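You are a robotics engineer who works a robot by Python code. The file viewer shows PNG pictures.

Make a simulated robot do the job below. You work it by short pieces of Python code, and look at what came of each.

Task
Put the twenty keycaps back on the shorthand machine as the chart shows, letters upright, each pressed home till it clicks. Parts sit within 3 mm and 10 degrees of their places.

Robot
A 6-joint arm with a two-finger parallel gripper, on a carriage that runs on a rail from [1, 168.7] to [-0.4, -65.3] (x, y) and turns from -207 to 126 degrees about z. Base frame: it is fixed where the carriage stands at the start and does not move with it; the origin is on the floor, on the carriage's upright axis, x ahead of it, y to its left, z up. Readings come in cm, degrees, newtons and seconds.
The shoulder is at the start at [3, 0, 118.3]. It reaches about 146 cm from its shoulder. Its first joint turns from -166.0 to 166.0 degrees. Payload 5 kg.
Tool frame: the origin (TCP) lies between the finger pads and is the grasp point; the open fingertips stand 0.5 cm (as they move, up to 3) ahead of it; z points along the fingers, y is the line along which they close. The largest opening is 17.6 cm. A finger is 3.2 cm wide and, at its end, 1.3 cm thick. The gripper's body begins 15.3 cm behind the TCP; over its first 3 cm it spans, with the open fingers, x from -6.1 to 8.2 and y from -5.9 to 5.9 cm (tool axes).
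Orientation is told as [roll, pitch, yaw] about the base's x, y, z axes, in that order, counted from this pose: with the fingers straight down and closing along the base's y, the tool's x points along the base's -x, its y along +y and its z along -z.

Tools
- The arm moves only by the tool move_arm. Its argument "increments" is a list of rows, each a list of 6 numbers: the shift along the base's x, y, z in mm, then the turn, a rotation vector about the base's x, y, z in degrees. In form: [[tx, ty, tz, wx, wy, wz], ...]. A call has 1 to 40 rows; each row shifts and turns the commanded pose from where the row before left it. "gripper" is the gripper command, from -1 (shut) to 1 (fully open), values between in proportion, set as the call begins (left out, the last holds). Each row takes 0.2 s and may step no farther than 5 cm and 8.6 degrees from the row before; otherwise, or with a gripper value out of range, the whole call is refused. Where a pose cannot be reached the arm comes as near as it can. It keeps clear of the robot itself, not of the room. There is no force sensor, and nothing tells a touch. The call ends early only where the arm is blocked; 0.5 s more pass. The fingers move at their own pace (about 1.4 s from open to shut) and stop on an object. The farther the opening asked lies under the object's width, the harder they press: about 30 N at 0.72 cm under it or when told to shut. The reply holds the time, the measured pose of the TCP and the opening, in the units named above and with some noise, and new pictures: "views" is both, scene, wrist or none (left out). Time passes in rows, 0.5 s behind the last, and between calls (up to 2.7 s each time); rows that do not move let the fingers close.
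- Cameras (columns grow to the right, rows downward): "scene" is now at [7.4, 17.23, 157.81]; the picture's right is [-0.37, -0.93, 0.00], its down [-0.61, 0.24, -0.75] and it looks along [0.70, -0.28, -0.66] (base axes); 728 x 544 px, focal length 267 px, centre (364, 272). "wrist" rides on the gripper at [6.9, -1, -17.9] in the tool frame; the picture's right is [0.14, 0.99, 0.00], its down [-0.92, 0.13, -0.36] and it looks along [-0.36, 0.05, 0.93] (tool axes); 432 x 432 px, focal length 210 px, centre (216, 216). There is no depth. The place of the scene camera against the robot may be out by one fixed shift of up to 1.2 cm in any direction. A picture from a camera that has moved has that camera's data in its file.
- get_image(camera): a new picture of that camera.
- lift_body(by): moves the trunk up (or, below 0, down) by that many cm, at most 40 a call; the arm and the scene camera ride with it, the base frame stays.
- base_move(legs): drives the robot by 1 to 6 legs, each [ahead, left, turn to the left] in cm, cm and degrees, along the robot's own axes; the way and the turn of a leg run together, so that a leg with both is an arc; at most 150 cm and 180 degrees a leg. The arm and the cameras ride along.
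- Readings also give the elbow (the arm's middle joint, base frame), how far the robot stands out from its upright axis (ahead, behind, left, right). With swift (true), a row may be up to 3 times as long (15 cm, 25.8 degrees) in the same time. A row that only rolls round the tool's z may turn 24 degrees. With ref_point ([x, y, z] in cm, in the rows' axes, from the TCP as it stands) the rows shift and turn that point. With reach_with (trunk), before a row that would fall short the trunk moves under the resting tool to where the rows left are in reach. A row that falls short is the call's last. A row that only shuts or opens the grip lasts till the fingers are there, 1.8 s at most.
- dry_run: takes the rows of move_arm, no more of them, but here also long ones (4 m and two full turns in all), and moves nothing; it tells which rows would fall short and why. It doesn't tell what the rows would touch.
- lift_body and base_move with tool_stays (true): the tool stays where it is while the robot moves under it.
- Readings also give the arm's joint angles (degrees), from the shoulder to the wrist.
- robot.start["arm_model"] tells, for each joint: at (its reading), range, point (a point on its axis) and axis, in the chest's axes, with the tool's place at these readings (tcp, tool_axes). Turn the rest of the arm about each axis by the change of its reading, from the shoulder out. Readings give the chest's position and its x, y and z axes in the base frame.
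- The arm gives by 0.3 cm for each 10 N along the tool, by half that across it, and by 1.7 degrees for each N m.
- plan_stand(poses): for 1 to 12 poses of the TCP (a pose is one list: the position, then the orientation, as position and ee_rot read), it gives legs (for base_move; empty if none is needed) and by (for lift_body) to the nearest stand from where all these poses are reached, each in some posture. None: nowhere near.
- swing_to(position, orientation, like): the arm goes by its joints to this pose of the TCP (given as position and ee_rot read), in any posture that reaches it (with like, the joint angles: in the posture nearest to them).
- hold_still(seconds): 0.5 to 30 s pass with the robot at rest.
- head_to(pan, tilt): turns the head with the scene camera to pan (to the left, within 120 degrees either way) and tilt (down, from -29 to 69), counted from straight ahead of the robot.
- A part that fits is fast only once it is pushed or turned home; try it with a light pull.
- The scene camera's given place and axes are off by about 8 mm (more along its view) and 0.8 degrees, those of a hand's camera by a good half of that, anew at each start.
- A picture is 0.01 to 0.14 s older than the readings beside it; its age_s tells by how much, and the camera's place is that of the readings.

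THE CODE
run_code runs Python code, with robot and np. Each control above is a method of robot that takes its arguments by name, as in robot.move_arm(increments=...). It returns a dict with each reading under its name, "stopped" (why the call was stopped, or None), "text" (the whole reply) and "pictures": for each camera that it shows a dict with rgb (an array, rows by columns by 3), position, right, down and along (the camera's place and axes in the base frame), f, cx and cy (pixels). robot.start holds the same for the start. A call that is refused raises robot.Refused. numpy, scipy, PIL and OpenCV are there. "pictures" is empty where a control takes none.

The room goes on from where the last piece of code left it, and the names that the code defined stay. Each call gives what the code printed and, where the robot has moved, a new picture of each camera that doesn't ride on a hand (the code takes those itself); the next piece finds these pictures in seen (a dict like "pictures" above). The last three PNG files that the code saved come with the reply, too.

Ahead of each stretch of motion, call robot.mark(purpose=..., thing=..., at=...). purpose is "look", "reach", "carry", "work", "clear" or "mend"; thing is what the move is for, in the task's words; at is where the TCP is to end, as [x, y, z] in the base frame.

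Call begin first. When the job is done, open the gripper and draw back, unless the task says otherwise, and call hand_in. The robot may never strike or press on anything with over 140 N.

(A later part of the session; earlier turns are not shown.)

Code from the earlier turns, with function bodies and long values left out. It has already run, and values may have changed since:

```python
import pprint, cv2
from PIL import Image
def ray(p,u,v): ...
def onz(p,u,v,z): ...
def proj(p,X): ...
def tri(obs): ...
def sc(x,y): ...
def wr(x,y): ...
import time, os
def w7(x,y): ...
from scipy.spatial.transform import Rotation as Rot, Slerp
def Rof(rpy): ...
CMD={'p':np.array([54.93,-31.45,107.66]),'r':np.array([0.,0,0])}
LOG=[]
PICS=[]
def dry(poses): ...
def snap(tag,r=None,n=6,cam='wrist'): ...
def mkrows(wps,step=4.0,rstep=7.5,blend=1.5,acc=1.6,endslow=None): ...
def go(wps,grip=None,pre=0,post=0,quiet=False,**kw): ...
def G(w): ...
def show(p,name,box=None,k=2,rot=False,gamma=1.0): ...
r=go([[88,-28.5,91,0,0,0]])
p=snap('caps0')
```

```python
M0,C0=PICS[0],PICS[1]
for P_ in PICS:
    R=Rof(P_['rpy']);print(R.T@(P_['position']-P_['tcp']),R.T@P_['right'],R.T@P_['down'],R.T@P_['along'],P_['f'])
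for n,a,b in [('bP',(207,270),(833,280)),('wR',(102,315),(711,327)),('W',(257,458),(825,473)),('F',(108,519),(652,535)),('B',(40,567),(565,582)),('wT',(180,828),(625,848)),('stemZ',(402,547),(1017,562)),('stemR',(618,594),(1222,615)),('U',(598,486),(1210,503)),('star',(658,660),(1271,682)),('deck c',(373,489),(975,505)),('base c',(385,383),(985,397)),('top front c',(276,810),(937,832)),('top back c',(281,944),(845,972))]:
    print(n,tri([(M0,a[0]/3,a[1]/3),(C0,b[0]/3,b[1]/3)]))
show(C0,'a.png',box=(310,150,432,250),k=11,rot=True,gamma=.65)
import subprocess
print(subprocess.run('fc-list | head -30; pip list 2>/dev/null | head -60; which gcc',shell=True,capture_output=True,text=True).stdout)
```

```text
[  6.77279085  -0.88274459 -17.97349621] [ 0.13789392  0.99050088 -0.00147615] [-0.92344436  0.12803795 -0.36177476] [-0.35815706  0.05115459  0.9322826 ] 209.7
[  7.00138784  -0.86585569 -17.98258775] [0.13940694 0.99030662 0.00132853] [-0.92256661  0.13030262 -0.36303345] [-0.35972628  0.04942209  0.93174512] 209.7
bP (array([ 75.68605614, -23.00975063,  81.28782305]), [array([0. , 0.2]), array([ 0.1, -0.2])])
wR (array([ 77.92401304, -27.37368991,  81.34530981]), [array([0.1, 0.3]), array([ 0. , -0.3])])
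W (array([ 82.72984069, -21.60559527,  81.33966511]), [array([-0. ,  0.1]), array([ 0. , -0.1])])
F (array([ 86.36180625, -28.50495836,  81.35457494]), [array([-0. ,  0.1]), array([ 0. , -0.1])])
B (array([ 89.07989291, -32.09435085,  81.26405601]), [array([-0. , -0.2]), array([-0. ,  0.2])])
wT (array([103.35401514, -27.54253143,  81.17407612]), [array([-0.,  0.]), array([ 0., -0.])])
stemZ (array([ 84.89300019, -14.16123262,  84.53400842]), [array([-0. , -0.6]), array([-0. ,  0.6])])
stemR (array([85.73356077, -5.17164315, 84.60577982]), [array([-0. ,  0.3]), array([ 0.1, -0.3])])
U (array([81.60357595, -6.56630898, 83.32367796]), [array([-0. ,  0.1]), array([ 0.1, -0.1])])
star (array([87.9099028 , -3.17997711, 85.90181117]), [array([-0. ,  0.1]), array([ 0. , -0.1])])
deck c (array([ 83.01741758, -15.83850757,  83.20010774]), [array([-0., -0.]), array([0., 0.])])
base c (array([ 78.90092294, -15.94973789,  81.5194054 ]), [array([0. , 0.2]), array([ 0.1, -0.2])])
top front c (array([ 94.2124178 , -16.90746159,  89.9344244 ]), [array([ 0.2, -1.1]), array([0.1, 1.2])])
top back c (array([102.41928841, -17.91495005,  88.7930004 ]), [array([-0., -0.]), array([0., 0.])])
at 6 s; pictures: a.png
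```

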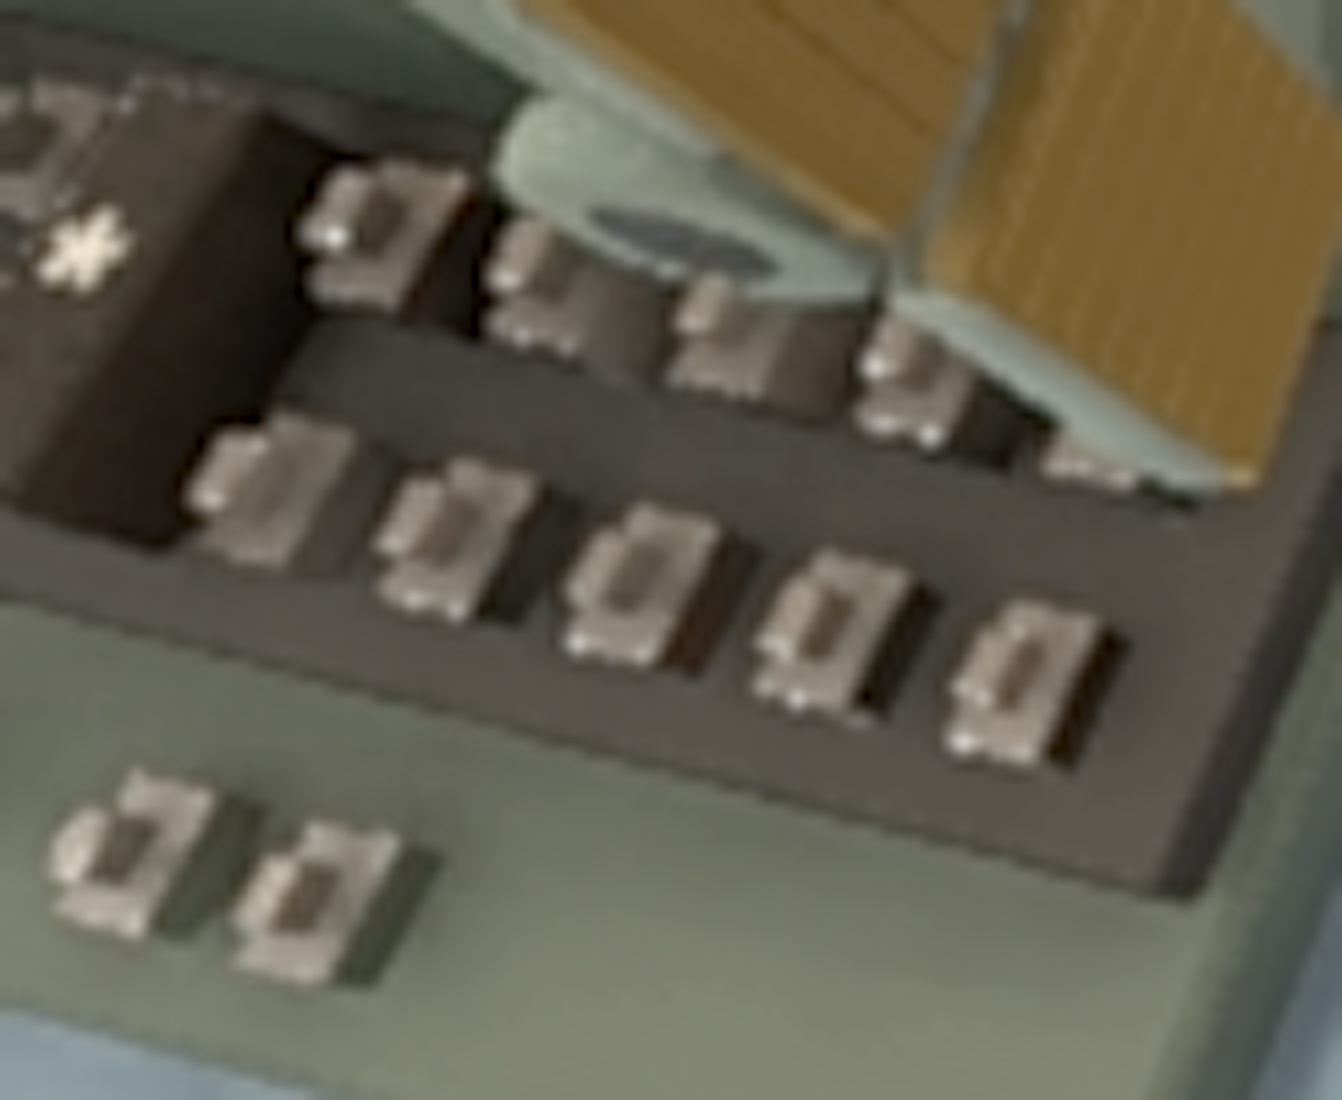

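```python
import PIL, scipy
print(PIL.__version__,scipy.__version__,cv2.__version__)
from PIL import ImageFont, ImageDraw
for f in ['DejaVuSans-Bold.ttf','LiberationSans-Bold.ttf','Arial Bold.ttf']:
    try: ImageFont.truetype(f,40);print('ok',f)
    except Exception as e: print(f,e)
from scipy.special import ndtr
from scipy.optimize import least_squares
def Rz(a):
    a=np.radians(a);c,s_=np.cos(a),np.sin(a);return np.array([[c,-s_,0],[s_,c,0],[0,0,1.]])
FACES=[(4,5,6,7),(0,1,5,4),(1,2,6,5),(2,3,7,6),(3,0,4,7)]
def boxv(c,yaw,dx,dy,z0,z1,tp=0.):
    sg=np.array([[-1,-1],[1,-1],[1,1],[-1,1]])
    b=np.c_[sg*[dx/2,dy/2],np.full(4,z0)];t=np.c_[sg*[dx/2-tp,dy/2-tp],np.full(4,z1)]
    return np.r_[b,t]@Rz(yaw).T+[c[0],c[1],0]
def quadcov(q,U,V,sig):
    D=[]
    for i in range(4):
        a,b=q[i],q[(i+1)%4];e=b-a;n=np.hypot(*e)+1e-9
        D.append(ndtr(((U-a[0])*e[1]-(V-a[1])*e[0])/n/sig))
    return np.clip(D[0]+D[2]-1,0,1)*np.clip(D[1]+D[3]-1,0,1)
def boxcov(p,v,U,V,sig):
    q=proj(p,v);out=[]
    for f in FACES:
        n=np.cross(v[f[1]]-v[f[0]],v[f[3]]-v[f[0]])
        out.append(quadcov(q[list(f)],U,V,sig) if n@(p['position']-v[f[0]])>0 else np.zeros_like(U))
    return out
def linfit(B,Y,lam=1e-3):
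    A=B.T@B+lam*np.eye(B.shape[1]);c=np.linalg.solve(A,B.T@Y);return B@c,c
def patch(p,X,rad):
    c=proj(p,X);u0,v0=np.round(c).astype(int)
    us=np.arange(max(0,u0-rad),min(432,u0+rad));vs=np.arange(max(0,v0-rad),min(432,v0+rad))
    U,V=np.meshgrid(us+.5,vs+.5);return U,V,p['rgb'][vs[0]:vs[-1]+1,us[0]:us[-1]+1].astype(float)
def rect(p,c,z,yaw=0,half=(2,2),k=60):
    # top view: picture up = local +x, picture left = local +y
    xs=np.arange(half[0]*k,-half[0]*k,-1)/k-.5/k;ys=np.arange(half[1]*k,-half[1]*k,-1)/k-.5/k
    Y,X=np.meshgrid(ys,xs);Pw=np.stack([X,Y,0*X],-1)@Rz(yaw).T+[c[0],c[1],z]
    q=proj(p,Pw).astype(np.float32)-.5
    return cv2.remap(p['rgb'].astype(np.float32),q[...,0],q[...,1],cv2.INTER_CUBIC)
cap_px={'bZ':(508,226,195),'bP':(833,280,5),'wR':(711,327,-10),'rU':(595,379,-115),'bL':(454,456,-88),'wW':(825,473,175),'bF':(652,535,180),'wH':(802,562,90),'bB':(565,583,-85),'bD':(443,647,180),'bR':(539,661,90),'rA':(646,688,10),'wK':(769,657,165),'rE':(465,748,-90),'rO':(553,767,195),'bS':(643,786,-25),'bT':(738,751,0),'bG':(517,843,0),'wT':(625,848,80),'wP':(746,848,15)}
CAP={k:np.r_[onz(C0,v[0]/3,v[1]/3,81.3)[:2],v[2]] for k,v in cap_px.items()}
def sheet(p,names,name,z=81.3,k=50,half=1.8,cols=5,dims=None):
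    T=[]
    for n in names:
        t=np.clip(rect(p,CAP[n],z,CAP[n][2],(half,half),k),0,255).astype(np.uint8).copy()
        if dims is not None:
            c=int(half*k);cv2.rectangle(t,(int(c-dims[1]/2*k),int(c-dims[0]/2*k)),(int(c+dims[1]/2*k),int(c+dims[0]/2*k)),(0,255,0),1)
        cv2.putText(t,n,(2,14),0,.5,(255,255,0),1);T.append(t)
    while len(T)%cols:T.append(0*T[0])
    Image.fromarray(np.vstack([np.hstack(T[i:i+cols]) for i in range(0,len(T),cols)])).save(name)
sheet(C0,list(CAP),'a.png',k=70,dims=(2.1,1.6))
for k,v in CAP.items():print(k,np.round(v,2))
```

```text
12.3.0 1.16.1 4.12.0
DejaVuSans-Bold.ttf cannot open resource
LiberationSans-Bold.ttf cannot open resource
Arial Bold.ttf cannot open resource
bZ [ 75.69 -35.46 195.  ]
bP [ 75.71 -23.01   5.  ]
wR [ 77.95 -27.37 -10.  ]
rU [  80.46  -31.67 -115.  ]
bL [ 84.24 -37.21 -88.  ]
wW [ 82.75 -21.59 175.  ]
bF [ 86.39 -28.5  180.  ]
wH [ 86.65 -21.69  90.  ]
bB [ 89.09 -32.09 -85.  ]
bD [ 92.97 -37.47 180.  ]
bR [ 93.06 -32.96  90.  ]
rA [ 93.75 -27.74  10.  ]
wK [ 91.35 -22.19 165.  ]
rE [ 98.27 -36.26 -90.  ]
rO [ 98.77 -31.81 195.  ]
bS [ 99.27 -27.13 -25.  ]
bT [ 96.57 -22.68   0.  ]
bG [103.72 -33.31   0.  ]
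wT [103.26 -27.55  80.  ]
wP [102.38 -21.11  15.  ]
at 6 s; pictures: a.png
```

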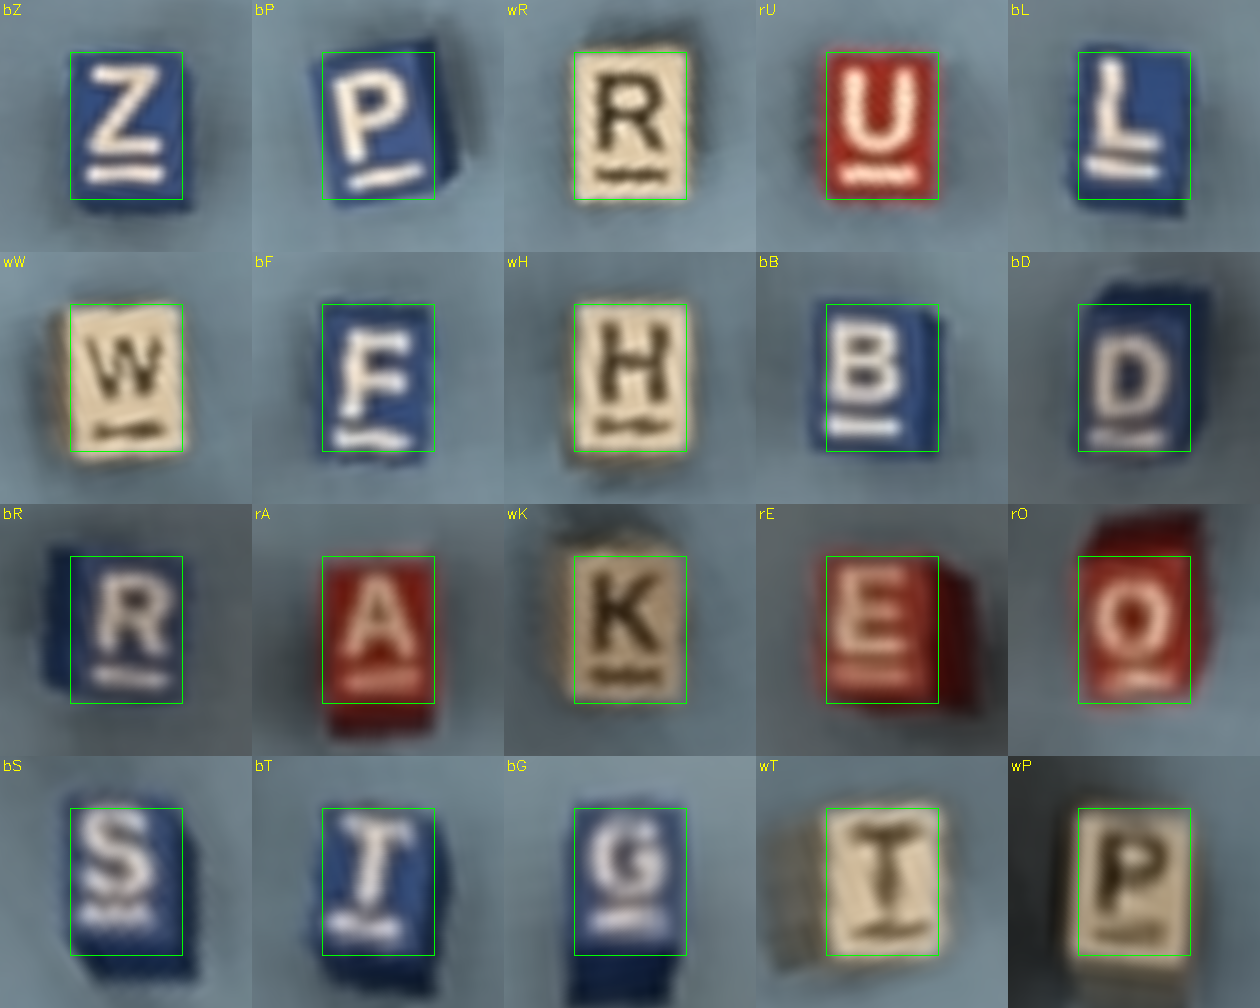

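```python
font=ImageFont.load_default(200)
GLY={}
for ch in set(k[1] for k in CAP):
    im=Image.new('L',(300,300),0);ImageDraw.Draw(im).text((40,20),ch,font=font,fill=255,stroke_width=7,stroke_fill=255)
    a=np.array(im.crop(im.getbbox()).resize((16,18),Image.BOX))/255.
    yy,xx=np.nonzero(a>.02);GLY[ch]=(0.5-(yy+.5)/18,0.5-(xx+.5)/16,a[yy,xx]/(16*18))
asp=dict(Z=.8,P=.8,R=.9,U=.84,L=.73,W=1.33,F=.72,H=.83,B=.86,D=.86,A=.98,K=.92,E=.8,O=.97,S=.82,T=.83,G=.94)
LET={c:np.array([min(1.2,1.1/a),min(1.2*a,1.1)]) for c,a in asp.items()}
DIM=dict(d=2.2,w=1.7,h=1.25,z=81.3,tp=0.,lx=.22,ux=-.70,uw=1.05,sig=.65)
def splat(p,X,w,U,V,sig):
    q=proj(p,X);gu=np.exp(-.5*((U[0][None]-q[:,:1])/sig)**2);gv=np.exp(-.5*((V[:,0][None]-q[:,1:])/sig)**2)
    return (gv*w[:,None]).T@gu/(2*np.pi*sig*sig)*(p['f']/((X[0]-p['position'])@p['along']))**2
def capbasis(p,name,pose,ztop,U,V,D,let=None,Rm=None):
    let=LET[name[1]] if let is None else let
    R=Rz(pose[2]) if Rm is None else Rm;c=np.array([pose[0],pose[1],ztop])
    v=boxv([0,0],0,D['d'],D['w'],-D['h'],0,D['tp'])@R.T+c
    cov=boxcov(p,v,U,V,D['sig'])
    gx,gy,gw=GLY[name[1]]
    L=splat(p,np.c_[D['lx']+gx*let[0],gy*let[1],0*gx]@R.T+c,gw*let[0]*let[1],U,V,D['sig'])
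    ux,uy=np.meshgrid([-.06,0,.06],(np.arange(16)-7.5)/16*D['uw'])
    Un=splat(p,np.c_[D['ux']+ux.ravel(),uy.ravel(),0*ux.ravel()]@R.T+c,np.full(48,.18*D['uw']/48),U,V,D['sig'])
    return cov,L,Un
def capres(p,name,pose,ztop,pt,D,let=None,ret=False):
    U,V,I,Wt=pt
    cov,L,Un=capbasis(p,name,pose,ztop,U,V,D,let)
    bg=np.clip(1-sum(cov),0,1);a=(U-U.mean())/10;b=(V-V.mean())/10
    near=cv2.GaussianBlur(1-bg,(0,0),3.5)
    B=np.stack(cov+[L,Un,bg,bg*a,bg*b,bg*a*a,bg*a*b,bg*b*b,bg*near,bg*near*a,bg*near*b],-1).reshape(U.size,-1)
    w=Wt.reshape(-1,1);F,c=linfit(B*w,I.reshape(-1,3)*w,.02)
    if ret: return (B@c).reshape(I.shape)
    return (F-I.reshape(-1,3)*w).ravel()
def cappatch(p,name,pose,ztop,mask=None,grow=3):
    z=(np.array([pose[0],pose[1],ztop])-p['position'])@p['along']
    U,V,I=patch(p,[pose[0],pose[1],ztop-.6],int(1.8*p['f']/z)+grow)
    c=sum(boxcov(p,boxv(pose,pose[2],DIM['d'],DIM['w'],ztop-DIM['h'],ztop),U,V,.5))
    Wt=cv2.dilate((c>.5).astype(np.uint8),cv2.getStructuringElement(cv2.MORPH_ELLIPSE,(2*grow+1,2*grow+1))).astype(float)
    if mask is not None: Wt=Wt*mask[V.astype(int),U.astype(int)]
    return U,V,I,Wt
def fitcap(p,name,pose,ztop,mask=None,n=2):
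    x=np.array(pose,float)
    for it in range(n):
        pt=cappatch(p,name,x,ztop,mask);x0=x.copy()
        o=least_squares(lambda d:capres(p,name,x0+(d-1)*[1,1,40],ztop,pt,DIM),np.ones(3),diff_step=2e-3,loss='soft_l1',f_scale=12,max_nfev=25)
        x=x0+(o.x-1)*[1,1,40]
    return x,np.sqrt(np.sum(o.fun**2)/3/pt[3].sum())
t=time.time()
for k in CAP:
    CAP[k],e=fitcap(C0,k,CAP[k],DIM['z']);print(k,np.round(CAP[k],2),round(e,1))
print(time.time()-t)
sheet(C0,list(CAP),'a.png',k=70,dims=(2.2,1.7))
```

```text
bZ [ 75.68 -35.48 195.34] 9.6
bP [ 75.66 -22.99  15.32] 10.9
wR [ 77.93 -27.39  -9.15] 15.3
rU [  80.49  -31.69 -115.66] 9.4
bL [ 84.32 -37.28 -94.53] 9.2
wW [ 82.81 -21.58 178.28] 12.7
bF [ 86.57 -28.55 175.92] 11.5
wH [ 86.71 -21.67  88.69] 13.0
bB [ 89.32 -32.07 -87.63] 8.6
bD [ 93.16 -37.52 176.49] 7.4
bR [ 93.18 -32.95  84.78] 7.5
rA [ 93.73 -27.76  11.81] 8.9
wK [ 91.3  -22.19 164.62] 8.9
rE [ 98.43 -36.32 -90.97] 7.6
rO [ 98.8  -31.78 199.43] 9.8
bS [ 99.55 -27.08 -23.03] 10.6
bT [ 96.63 -22.57  -7.8 ] 7.7
bG [103.87 -33.27  -0.85] 9.4
wT [103.34 -27.57  82.83] 7.6
wP [102.3  -21.1   11.72] 8.2
5.102076292037964
at 6 s; pictures: a.png
```

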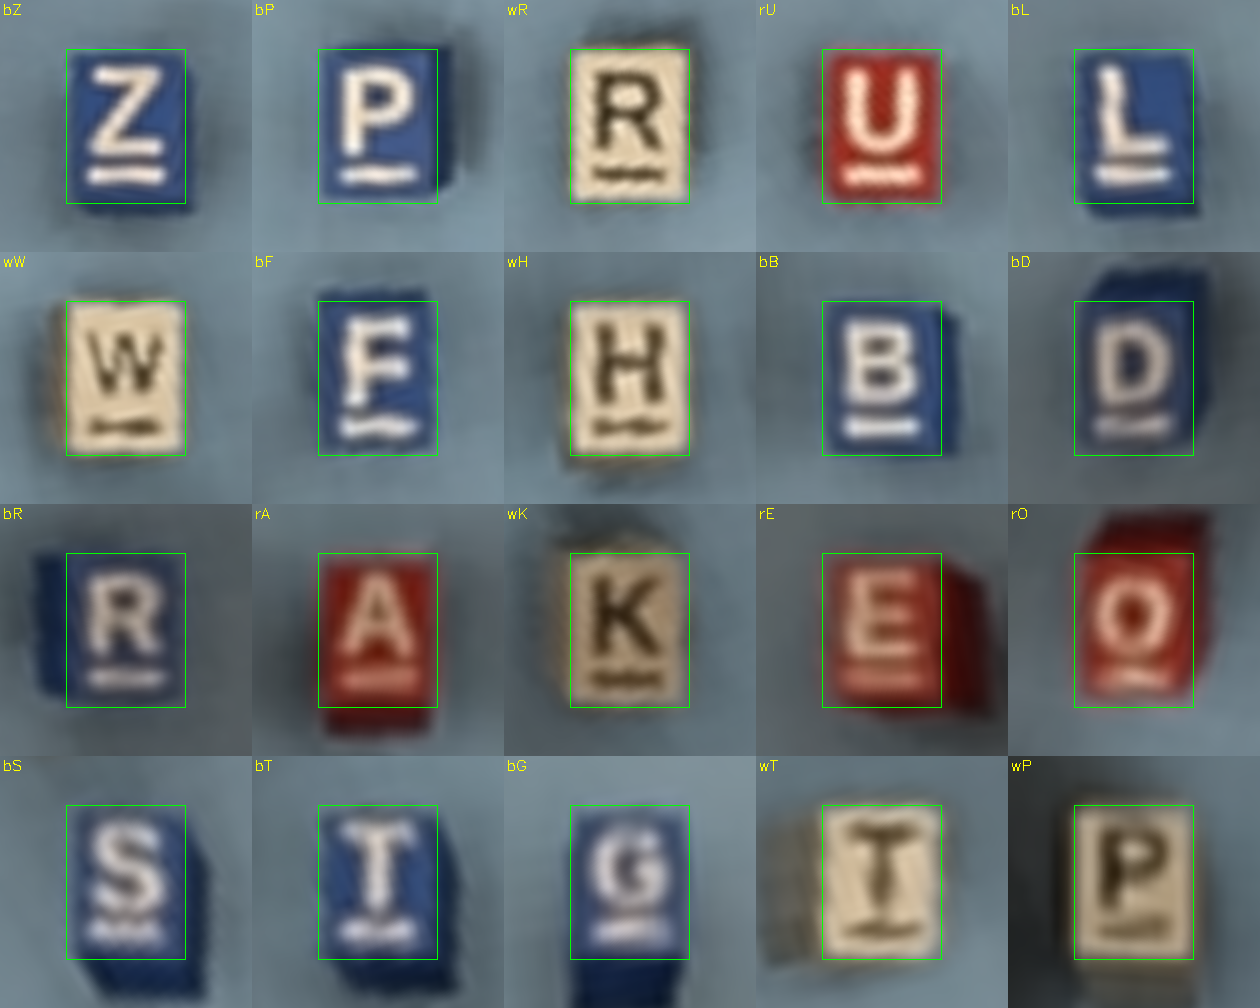

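```python
OB=[[C0,k,CAP[k].copy()] for k in CAP]
for k in ['bP','wR','wW','bF','bB','wT']:
    x,e=fitcap(M0,k,CAP[k],81.3);OB.append([M0,k,x]);print(k,np.round(x-CAP[k],2),round(e,1))
keys=['d','w','h','tp','lx','ux','uw','sig']
for it in range(2):
    pts=[cappatch(p_,k,x,81.3) for p_,k,x in OB]
    d0=np.array([DIM[k] for k in keys])
    def f(d):
        D=dict(DIM,**dict(zip(keys,d0+d-1)))
        return np.concatenate([capres(p_,k,x,81.3,pt,D) for (p_,k,x),pt in zip(OB,pts)])
    o=least_squares(f,np.ones(len(keys)),diff_step=2e-3,loss='soft_l1',f_scale=12,max_nfev=10)
    DIM.update(dict(zip(keys,d0+o.x-1)));print({k:round(float(v),3) for k,v in DIM.items()})
    for ch in LET:
        idx=[i for i,ob in enumerate(OB) if ob[1][1]==ch]
        o=least_squares(lambda l:np.concatenate([capres(OB[i][0],OB[i][1],OB[i][2],81.3,pts[i],DIM,l) for i in idx]),LET[ch],diff_step=2e-3,max_nfev=10);LET[ch]=o.x
    for ob in OB: ob[2],e=fitcap(ob[0],ob[1],ob[2],81.3,n=1)
for p_,k,x in OB[:20]:CAP[k]=x.copy()
for p_,k,x in OB[20:]:print(k,np.round(x-CAP[k],2), tri([(M0,*proj(M0,[x[0],x[1],81.3])),(C0,*proj(C0,[CAP[k][0],CAP[k][1],81.3]))]))
print({k:np.round(v,2).tolist() for k,v in LET.items()})
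Image.fromarray(np.hstack([np.clip(255*(rect(P_,[85.5,-4],84.3,-5.5,(7,14),50)/255).clip(0,1)**.7,0,255).astype(np.uint8) for P_ in [M0]])).save('a.png')
Image.fromarray(np.hstack([np.clip(255*(rect(P_,[85.5,-4],84.3,-5.5,(7,14),50)/255).clip(0,1)**.7,0,255).astype(np.uint8) for P_ in [C0]])).save('b.png')
```

```text
bP [-0.01 -0.07  0.19] 7.1
wR [-0.03 -0.02  0.5 ] 10.7
wW [-0.02 -0.06 -0.43] 8.3
bF [-0.05  0.03  1.88] 9.7
bB [-0.08  0.04  3.15] 10.1
wT [-0.13  0.08 -1.51] 9.9
{'d': 2.022, 'w': 1.534, 'h': 1.285, 'z': 81.3, 'tp': -0.029, 'lx': 0.209, 'ux': -0.693, 'uw': 1.058, 'sig': 0.544}
{'d': 2.013, 'w': 1.521, 'h': 1.288, 'z': 81.3, 'tp': -0.032, 'lx': 0.209, 'ux': -0.693, 'uw': 1.058, 'sig': 0.525}
bP [-0.01 -0.07  0.02] (array([ 75.66738676, -23.01626257,  81.38036526]), [array([0. , 0.1]), array([ 0. , -0.1])])
wR [-0.02 -0.02  0.39] (array([ 77.92931451, -27.38086648,  81.32990499]), [array([0. , 0.1]), array([ 0. , -0.1])])
wW [-0.02 -0.04 -0.28] (array([ 82.79642955, -21.60281879,  81.34749089]), [array([-0. ,  0.1]), array([ 0. , -0.1])])
bF [-0.05  0.03  1.28] (array([ 86.56297146, -28.53742471,  81.26981547]), [array([0. , 0.2]), array([ 0. , -0.2])])
bB [-0.07  0.05  1.1 ] (array([ 89.30040946, -32.0858384 ,  81.2544468 ]), [array([-0. ,  0.2]), array([ 0. , -0.2])])
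wT [-0.13  0.1  -1.25] (array([103.33438592, -27.56698456,  81.20686525]), [array([-0.1,  0.3]), array([ 0. , -0.3])])
{'Z': [1.25, 1.01], 'P': [1.25, 0.99], 'R': [1.15, 0.98], 'U': [1.14, 0.97], 'L': [1.25, 0.89], 'W': [0.91, 1.13], 'F': [1.27, 0.91], 'H': [1.16, 0.92], 'B': [1.16, 1.0], 'D': [1.13, 1.0], 'A': [1.23, 1.12], 'K': [1.07, 1.01], 'E': [1.24, 0.97], 'O': [1.05, 1.04], 'S': [1.31, 1.06], 'T': [1.22, 1.02], 'G': [1.09, 1.0]}
at 6 s; pictures: a.png, b.png
```

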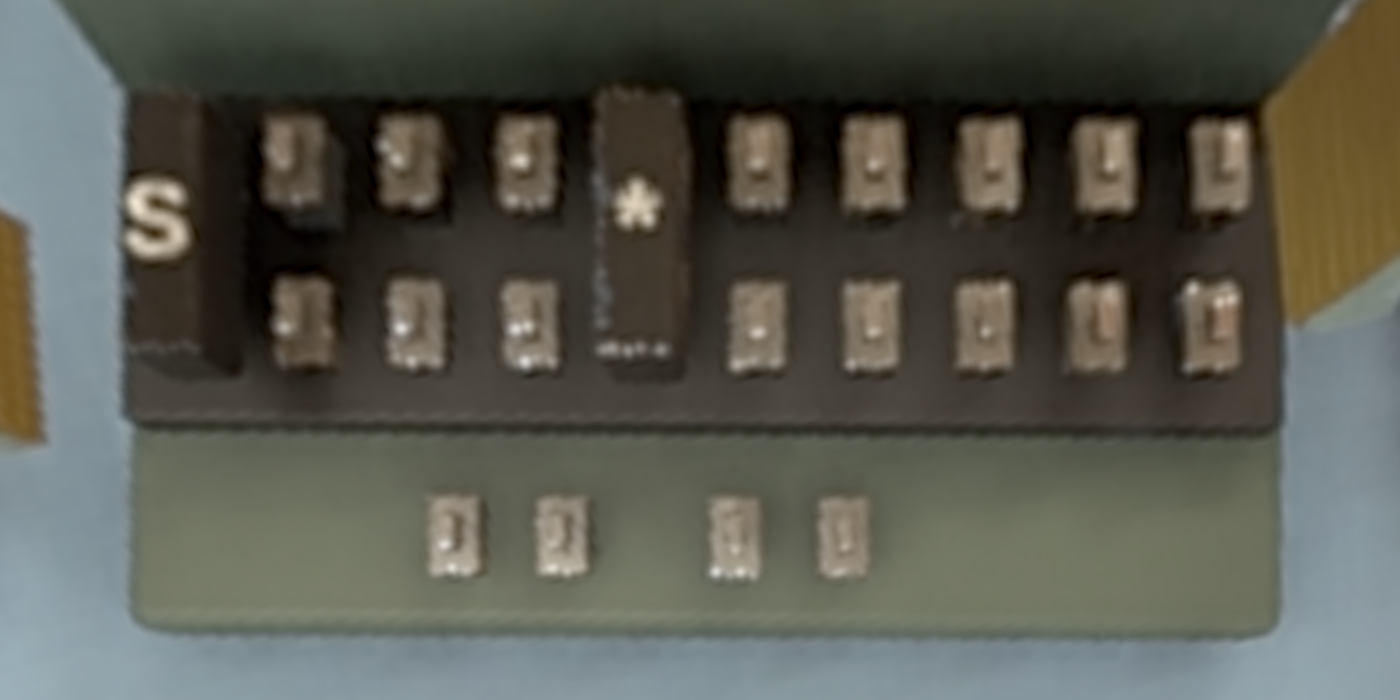

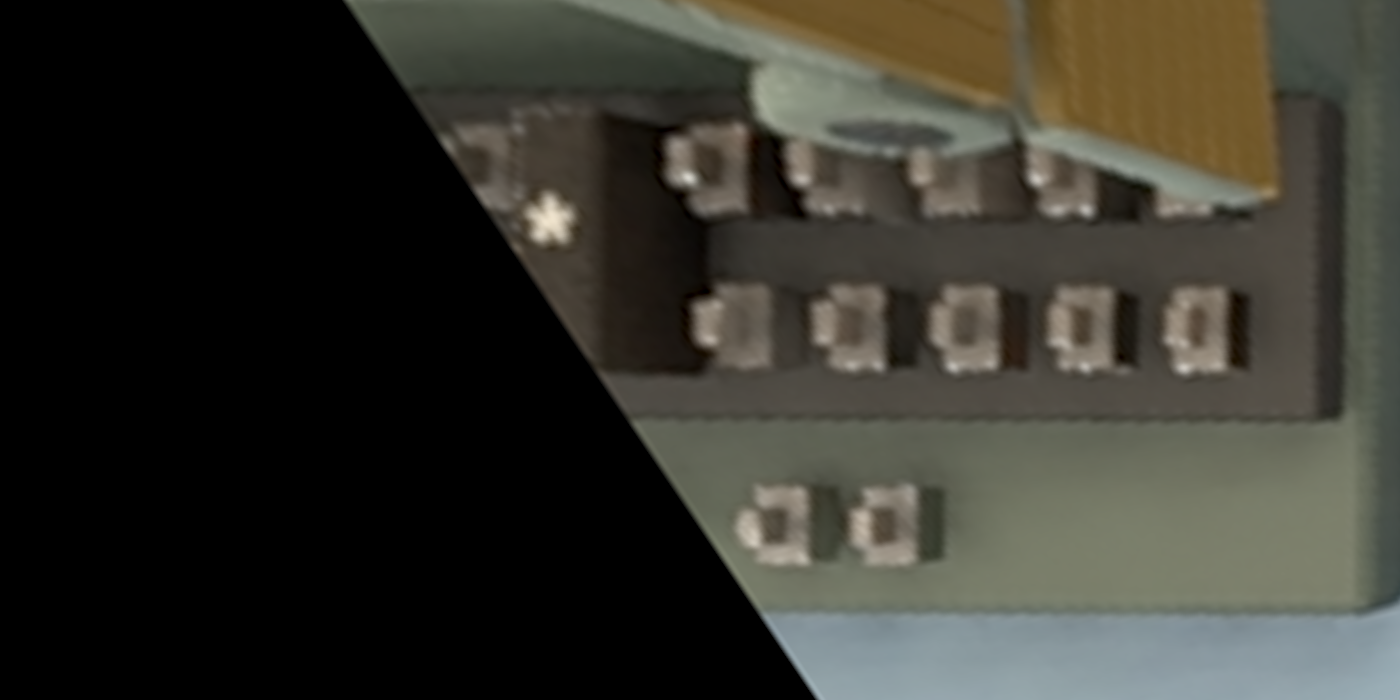

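```python
# key grid: column index c counted from the star (positive = right = -y)
SLOT={'wT':(0,-3),'wP':(0,-2),'wH':(0,-1),'bF':(0,1),'bP':(0,2),'bL':(0,3),'bT':(0,4),'bD':(0,5),
      'wK':(1,-3),'wW':(1,-2),'wR':(1,-1),'bR':(1,1),'bB':(1,2),'bG':(1,3),'bS':(1,4),'bZ':(1,5),
      'rA':(2,-1.7),'rO':(2,-0.7),'rE':(2,.9),'rU':(2,1.9)}
K=dict(x=85.95,y=-2.9,yaw=-5.5,pitch=2.25,dx0=3.0,dx2=-4.2,z0=84.9,z1=84.45,z2=83.2,pd=1.6,pw=1.05,bd=.75,bw=.3,bh=.5,deck=83.4,base=82.0,cA=-1.65,cO=-.65,cE=.85,cU=1.85)
def stem(n,K_=None):
    K_=K_ or K;r_,c=SLOT[n]
    if r_==2:c=K_['c'+n[1]]
    q=Rz(K_['yaw'])@[(K_['dx0'],0,K_['dx2'])[r_],-c*K_['pitch'],0]
    return np.array([K_['x']+q[0],K_['y']+q[1],K_['z%d'%r_]])
def stemres(p,n,K_,pt,ret=False,off=(0,0,0)):
    U,V,I,Wt=pt;c=stem(n,K_)+off;sig=.6
    b=boxcov(p,boxv(c,K_['yaw'],K_['bd'],K_['bw'],c[2],c[2]+K_['bh']),U,V,sig)
    a=boxcov(p,boxv(c,K_['yaw'],K_['pd'],K_['pw'],(K_['base'] if n[0]=='r' else K_['deck'])+off[2],c[2]),U,V,sig)
    bb=np.clip(1-sum(b),0,1);bg=np.clip(1-sum(a),0,1)*bb;uu=(U-U.mean())/10;vv=(V-V.mean())/10
    B=np.stack(b+[x*bb for x in a]+[bg,bg*uu,bg*vv],-1).reshape(U.size,-1)
    w=Wt.reshape(-1,1);Y=np.minimum(I,170).reshape(-1,3);F,cf=linfit(B*w,Y*w,.02)
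    if ret:return (B@cf).reshape(I.shape)
    return (F-Y*w).ravel()
def stempatch(p,n,mask=None,grow=2):
    c=stem(n);z=(c-p['position'])@p['along']
    U,V,I=patch(p,c,int(1.3*p['f']/z)+3)
    cv=sum(boxcov(p,boxv(c,K['yaw'],K['pd'],K['pw'],c[2]-.8,c[2]),U,V,.5))+sum(boxcov(p,boxv(c,K['yaw'],K['bd'],K['bw'],c[2],c[2]+K['bh']),U,V,.5))
    Wt=cv2.dilate((cv>.5).astype(np.uint8),cv2.getStructuringElement(cv2.MORPH_ELLIPSE,(2*grow+1,2*grow+1))).astype(float)
    if mask is not None: Wt=Wt*mask[V.astype(int),U.astype(int)]
    return U,V,I,Wt
SO=[(M0,n) for n in SLOT]+[(C0,n) for n in ['bR','bB','bG','bS','bZ','rE','rU','bF']]
def fitK(SO,keys,iters=2):
    for it in range(iters):
        pts=[stempatch(*ob) for ob in SO];k0=np.array([K[k] for k in keys]);sc_=np.array([5 if k=='yaw' else .3 if k=='pitch' else 1 for k in keys])
        def f(d):
            K_=dict(K,**dict(zip(keys,k0+(d-1)*sc_)))
            return np.concatenate([stemres(ob[0],ob[1],K_,pt) for ob,pt in zip(SO,pts)])
        o=least_squares(f,np.ones(len(keys)),diff_step=2e-3,loss='soft_l1',f_scale=10,max_nfev=15)
        K.update(dict(zip(keys,k0+(o.x-1)*sc_)));print({k:round(float(v),3) for k,v in K.items()},o.cost)
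fitK(SO,['x','y','yaw','pitch','dx0','dx2','z0','z1','z2','cA','cO','cE','cU'],2)
fitK(SO,list(K),2)
def overlay(p,name,box,k,boxes,gamma=.7,rot=True):
    im=cv2.resize(p['rgb'][box[1]:box[3],box[0]:box[2]].astype(np.float32),None,fx=k,fy=k,interpolation=cv2.INTER_CUBIC)
    im=(255*(np.clip(im,0,255)/255)**gamma).astype(np.uint8)
    for v,col in boxes:
        q=((proj(p,v)-box[:2])*k).round().astype(np.int32)
        for f in FACES:
            if np.cross(v[f[1]]-v[f[0]],v[f[3]]-v[f[0]])@(p['position']-v[f[0]])>0: cv2.polylines(im,[q[list(f)]],True,col,1)
    Image.fromarray(im[::-1,::-1] if rot else im).save(name)
def stemboxes(ns):
    B=[]
    for n in ns:
        c=stem(n);B+=[(boxv(c,K['yaw'],K['pd'],K['pw'],c[2]-.01,c[2]),(0,255,0)),(boxv(c,K['yaw'],K['bd'],K['bw'],c[2],c[2]+K['bh']),(255,0,0))]
    return B
overlay(M0,'a.png',(115,145,305,255),8,stemboxes(SLOT));overlay(C0,'b.png',(320,150,432,250),11,stemboxes(SLOT))
```

```text
{'x': 86.035, 'y': -2.958, 'yaw': -5.747, 'pitch': 2.248, 'dx0': 2.967, 'dx2': -4.424, 'z0': 85.14, 'z1': 84.621, 'z2': 83.446, 'pd': 1.6, 'pw': 1.05, 'bd': 0.75, 'bw': 0.3, 'bh': 0.5, 'deck': 83.4, 'base': 82.0, 'cA': -1.579, 'cO': -0.592, 'cE': 0.826, 'cU': 1.859} 1146305.3144915341
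{'x': 86.034, 'y': -2.959, 'yaw': -5.74, 'pitch': 2.248, 'dx0': 2.97, 'dx2': -3.972, 'z0': 85.132, 'z1': 84.625, 'z2': 83.352, 'pd': 1.6, 'pw': 1.05, 'bd': 0.75, 'bw': 0.3, 'bh': 0.5, 'deck': 83.4, 'base': 82.0, 'cA': -1.571, 'cO': -0.58, 'cE': 0.792, 'cU': 1.778} 935050.3677322228
{'x': 86.028, 'y': -2.96, 'yaw': -5.703, 'pitch': 2.251, 'dx0': 2.982, 'dx2': -4.006, 'z0': 85.082, 'z1': 84.586, 'z2': 83.274, 'pd': 1.672, 'pw': 1.033, 'bd': 0.8, 'bw': 0.404, 'bh': 0.666, 'deck': 83.753, 'base': 82.509, 'cA': -1.585, 'cO': -0.598, 'cE': 0.776, 'cU': 1.778} 739842.1469477114
{'x': 86.029, 'y': -2.959, 'yaw': -5.713, 'pitch': 2.251, 'dx0': 2.981, 'dx2': -4.001, 'z0': 85.083, 'z1': 84.587, 'z2': 83.28, 'pd': 1.671, 'pw': 1.034, 'bd': 0.802, 'bw': 0.405, 'bh': 0.666, 'deck': 83.748, 'base': 82.515, 'cA': -1.585, 'cO': -0.6, 'cE': 0.779, 'cU': 1.779} 782174.3959517757
at 6 s; pictures: a.png, b.png
```

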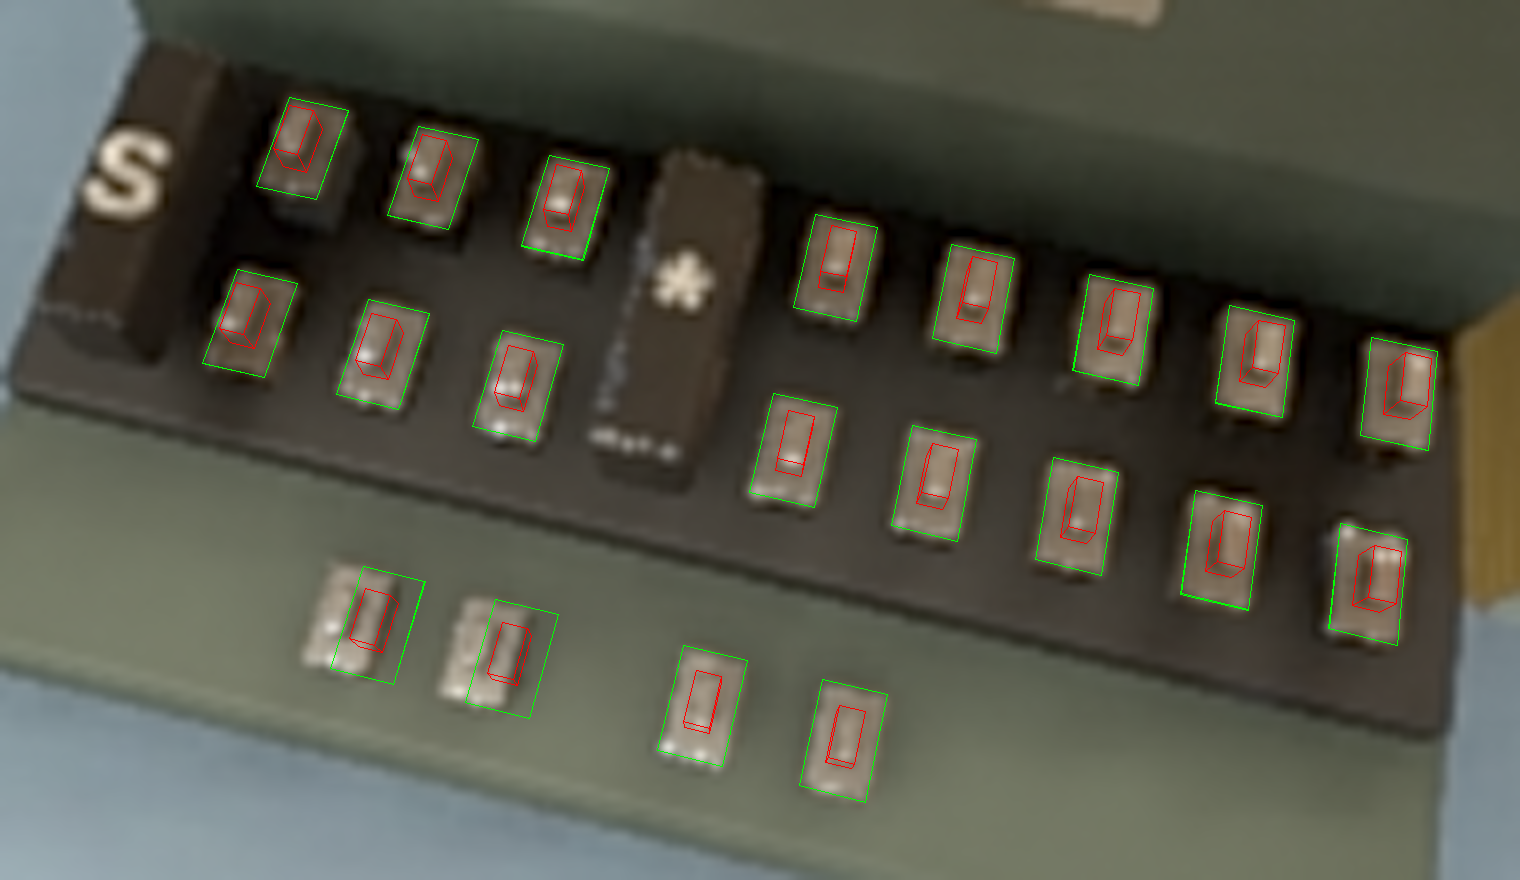

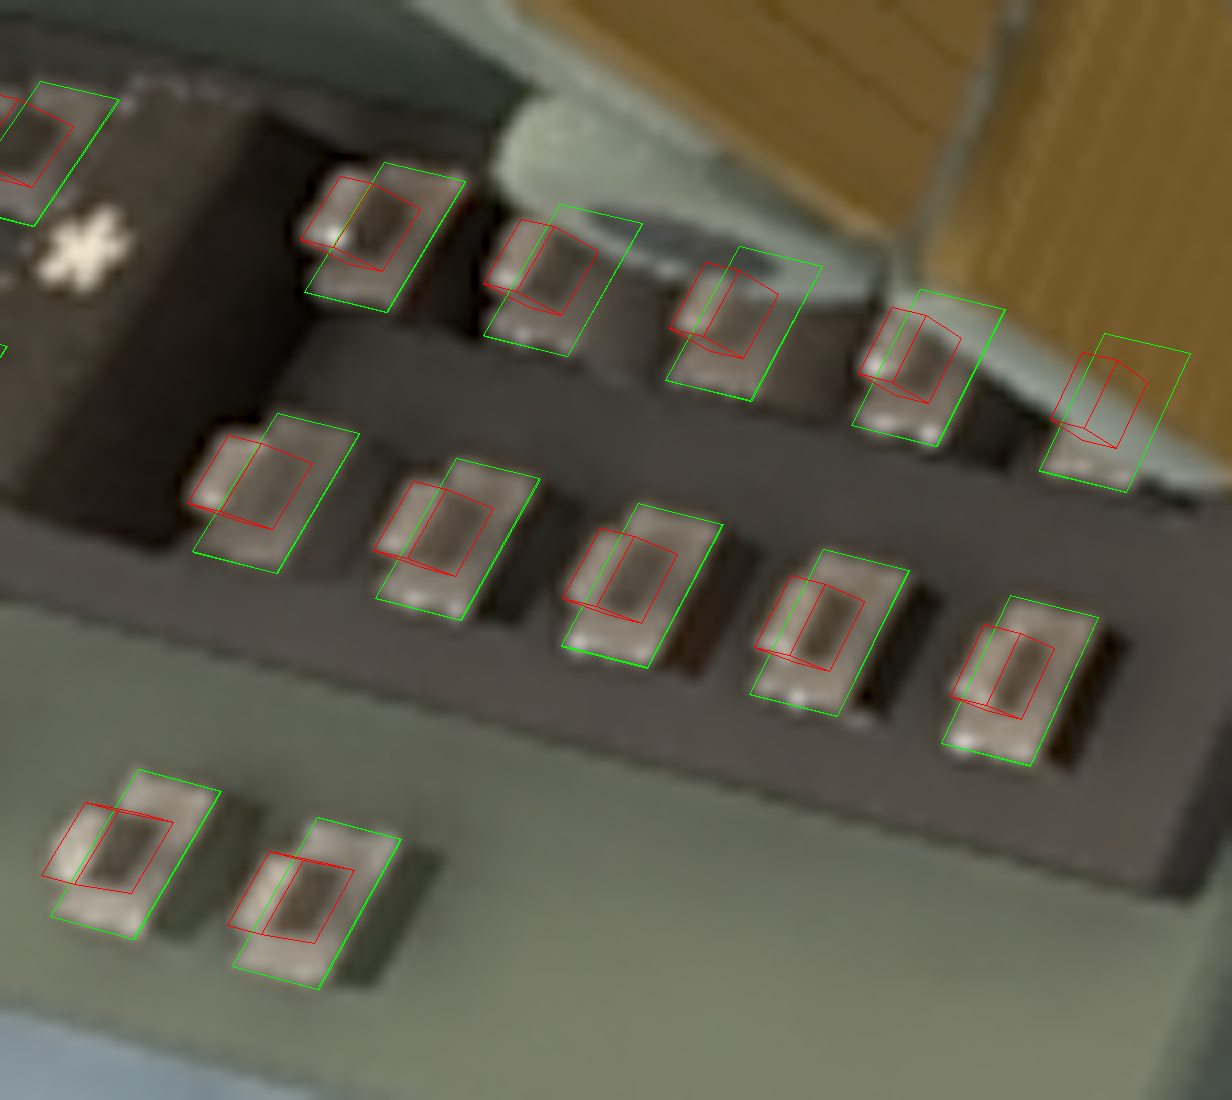

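```python
K['cA']=-1.78;K['cO']=-.78
fitK(SO,list(K),2)
def toloc(X): return Rz(-K['yaw'])@(np.array(X)-[K['x'],K['y'],0])
print('deck back edge',toloc(onz(C0,432-330/11,250-105/11,83.75)), toloc(onz(M0,305-1300/8,255-305/8,83.75)))
show(M0,'a.png',box=(75,190,175,330),k=9,rot=True,gamma=.6)
show(C0,'b.png',box=(255,190,400,335),k=9,rot=True,gamma=.6)
im=np.hstack([C0['rgb'][165:245,75:135],C0['rgb'][195:275,298:358]]);show(im,'c.png',k=12,gamma=.8)
```

```text
{'x': 86.028, 'y': -2.96, 'yaw': -5.705, 'pitch': 2.251, 'dx0': 2.981, 'dx2': -4.004, 'z0': 85.083, 'z1': 84.588, 'z2': 83.274, 'pd': 1.663, 'pw': 1.033, 'bd': 0.797, 'bw': 0.406, 'bh': 0.666, 'deck': 83.747, 'base': 82.515, 'cA': -1.819, 'cO': -0.817, 'cE': 0.776, 'cU': 1.777} 693013.2940083022
{'x': 86.028, 'y': -2.96, 'yaw': -5.704, 'pitch': 2.251, 'dx0': 2.981, 'dx2': -4.004, 'z0': 85.083, 'z1': 84.588, 'z2': 83.275, 'pd': 1.663, 'pw': 1.032, 'bd': 0.798, 'bw': 0.406, 'bh': 0.666, 'deck': 83.748, 'base': 82.516, 'cA': -1.818, 'cO': -0.816, 'cE': 0.776, 'cU': 1.777} 692456.3412528139
deck back edge [ 4.71279869  0.77444173 83.75      ] [ 4.72227564 -9.93653767 83.75      ]
at 6 s; pictures: a.png, b.png, c.png
```

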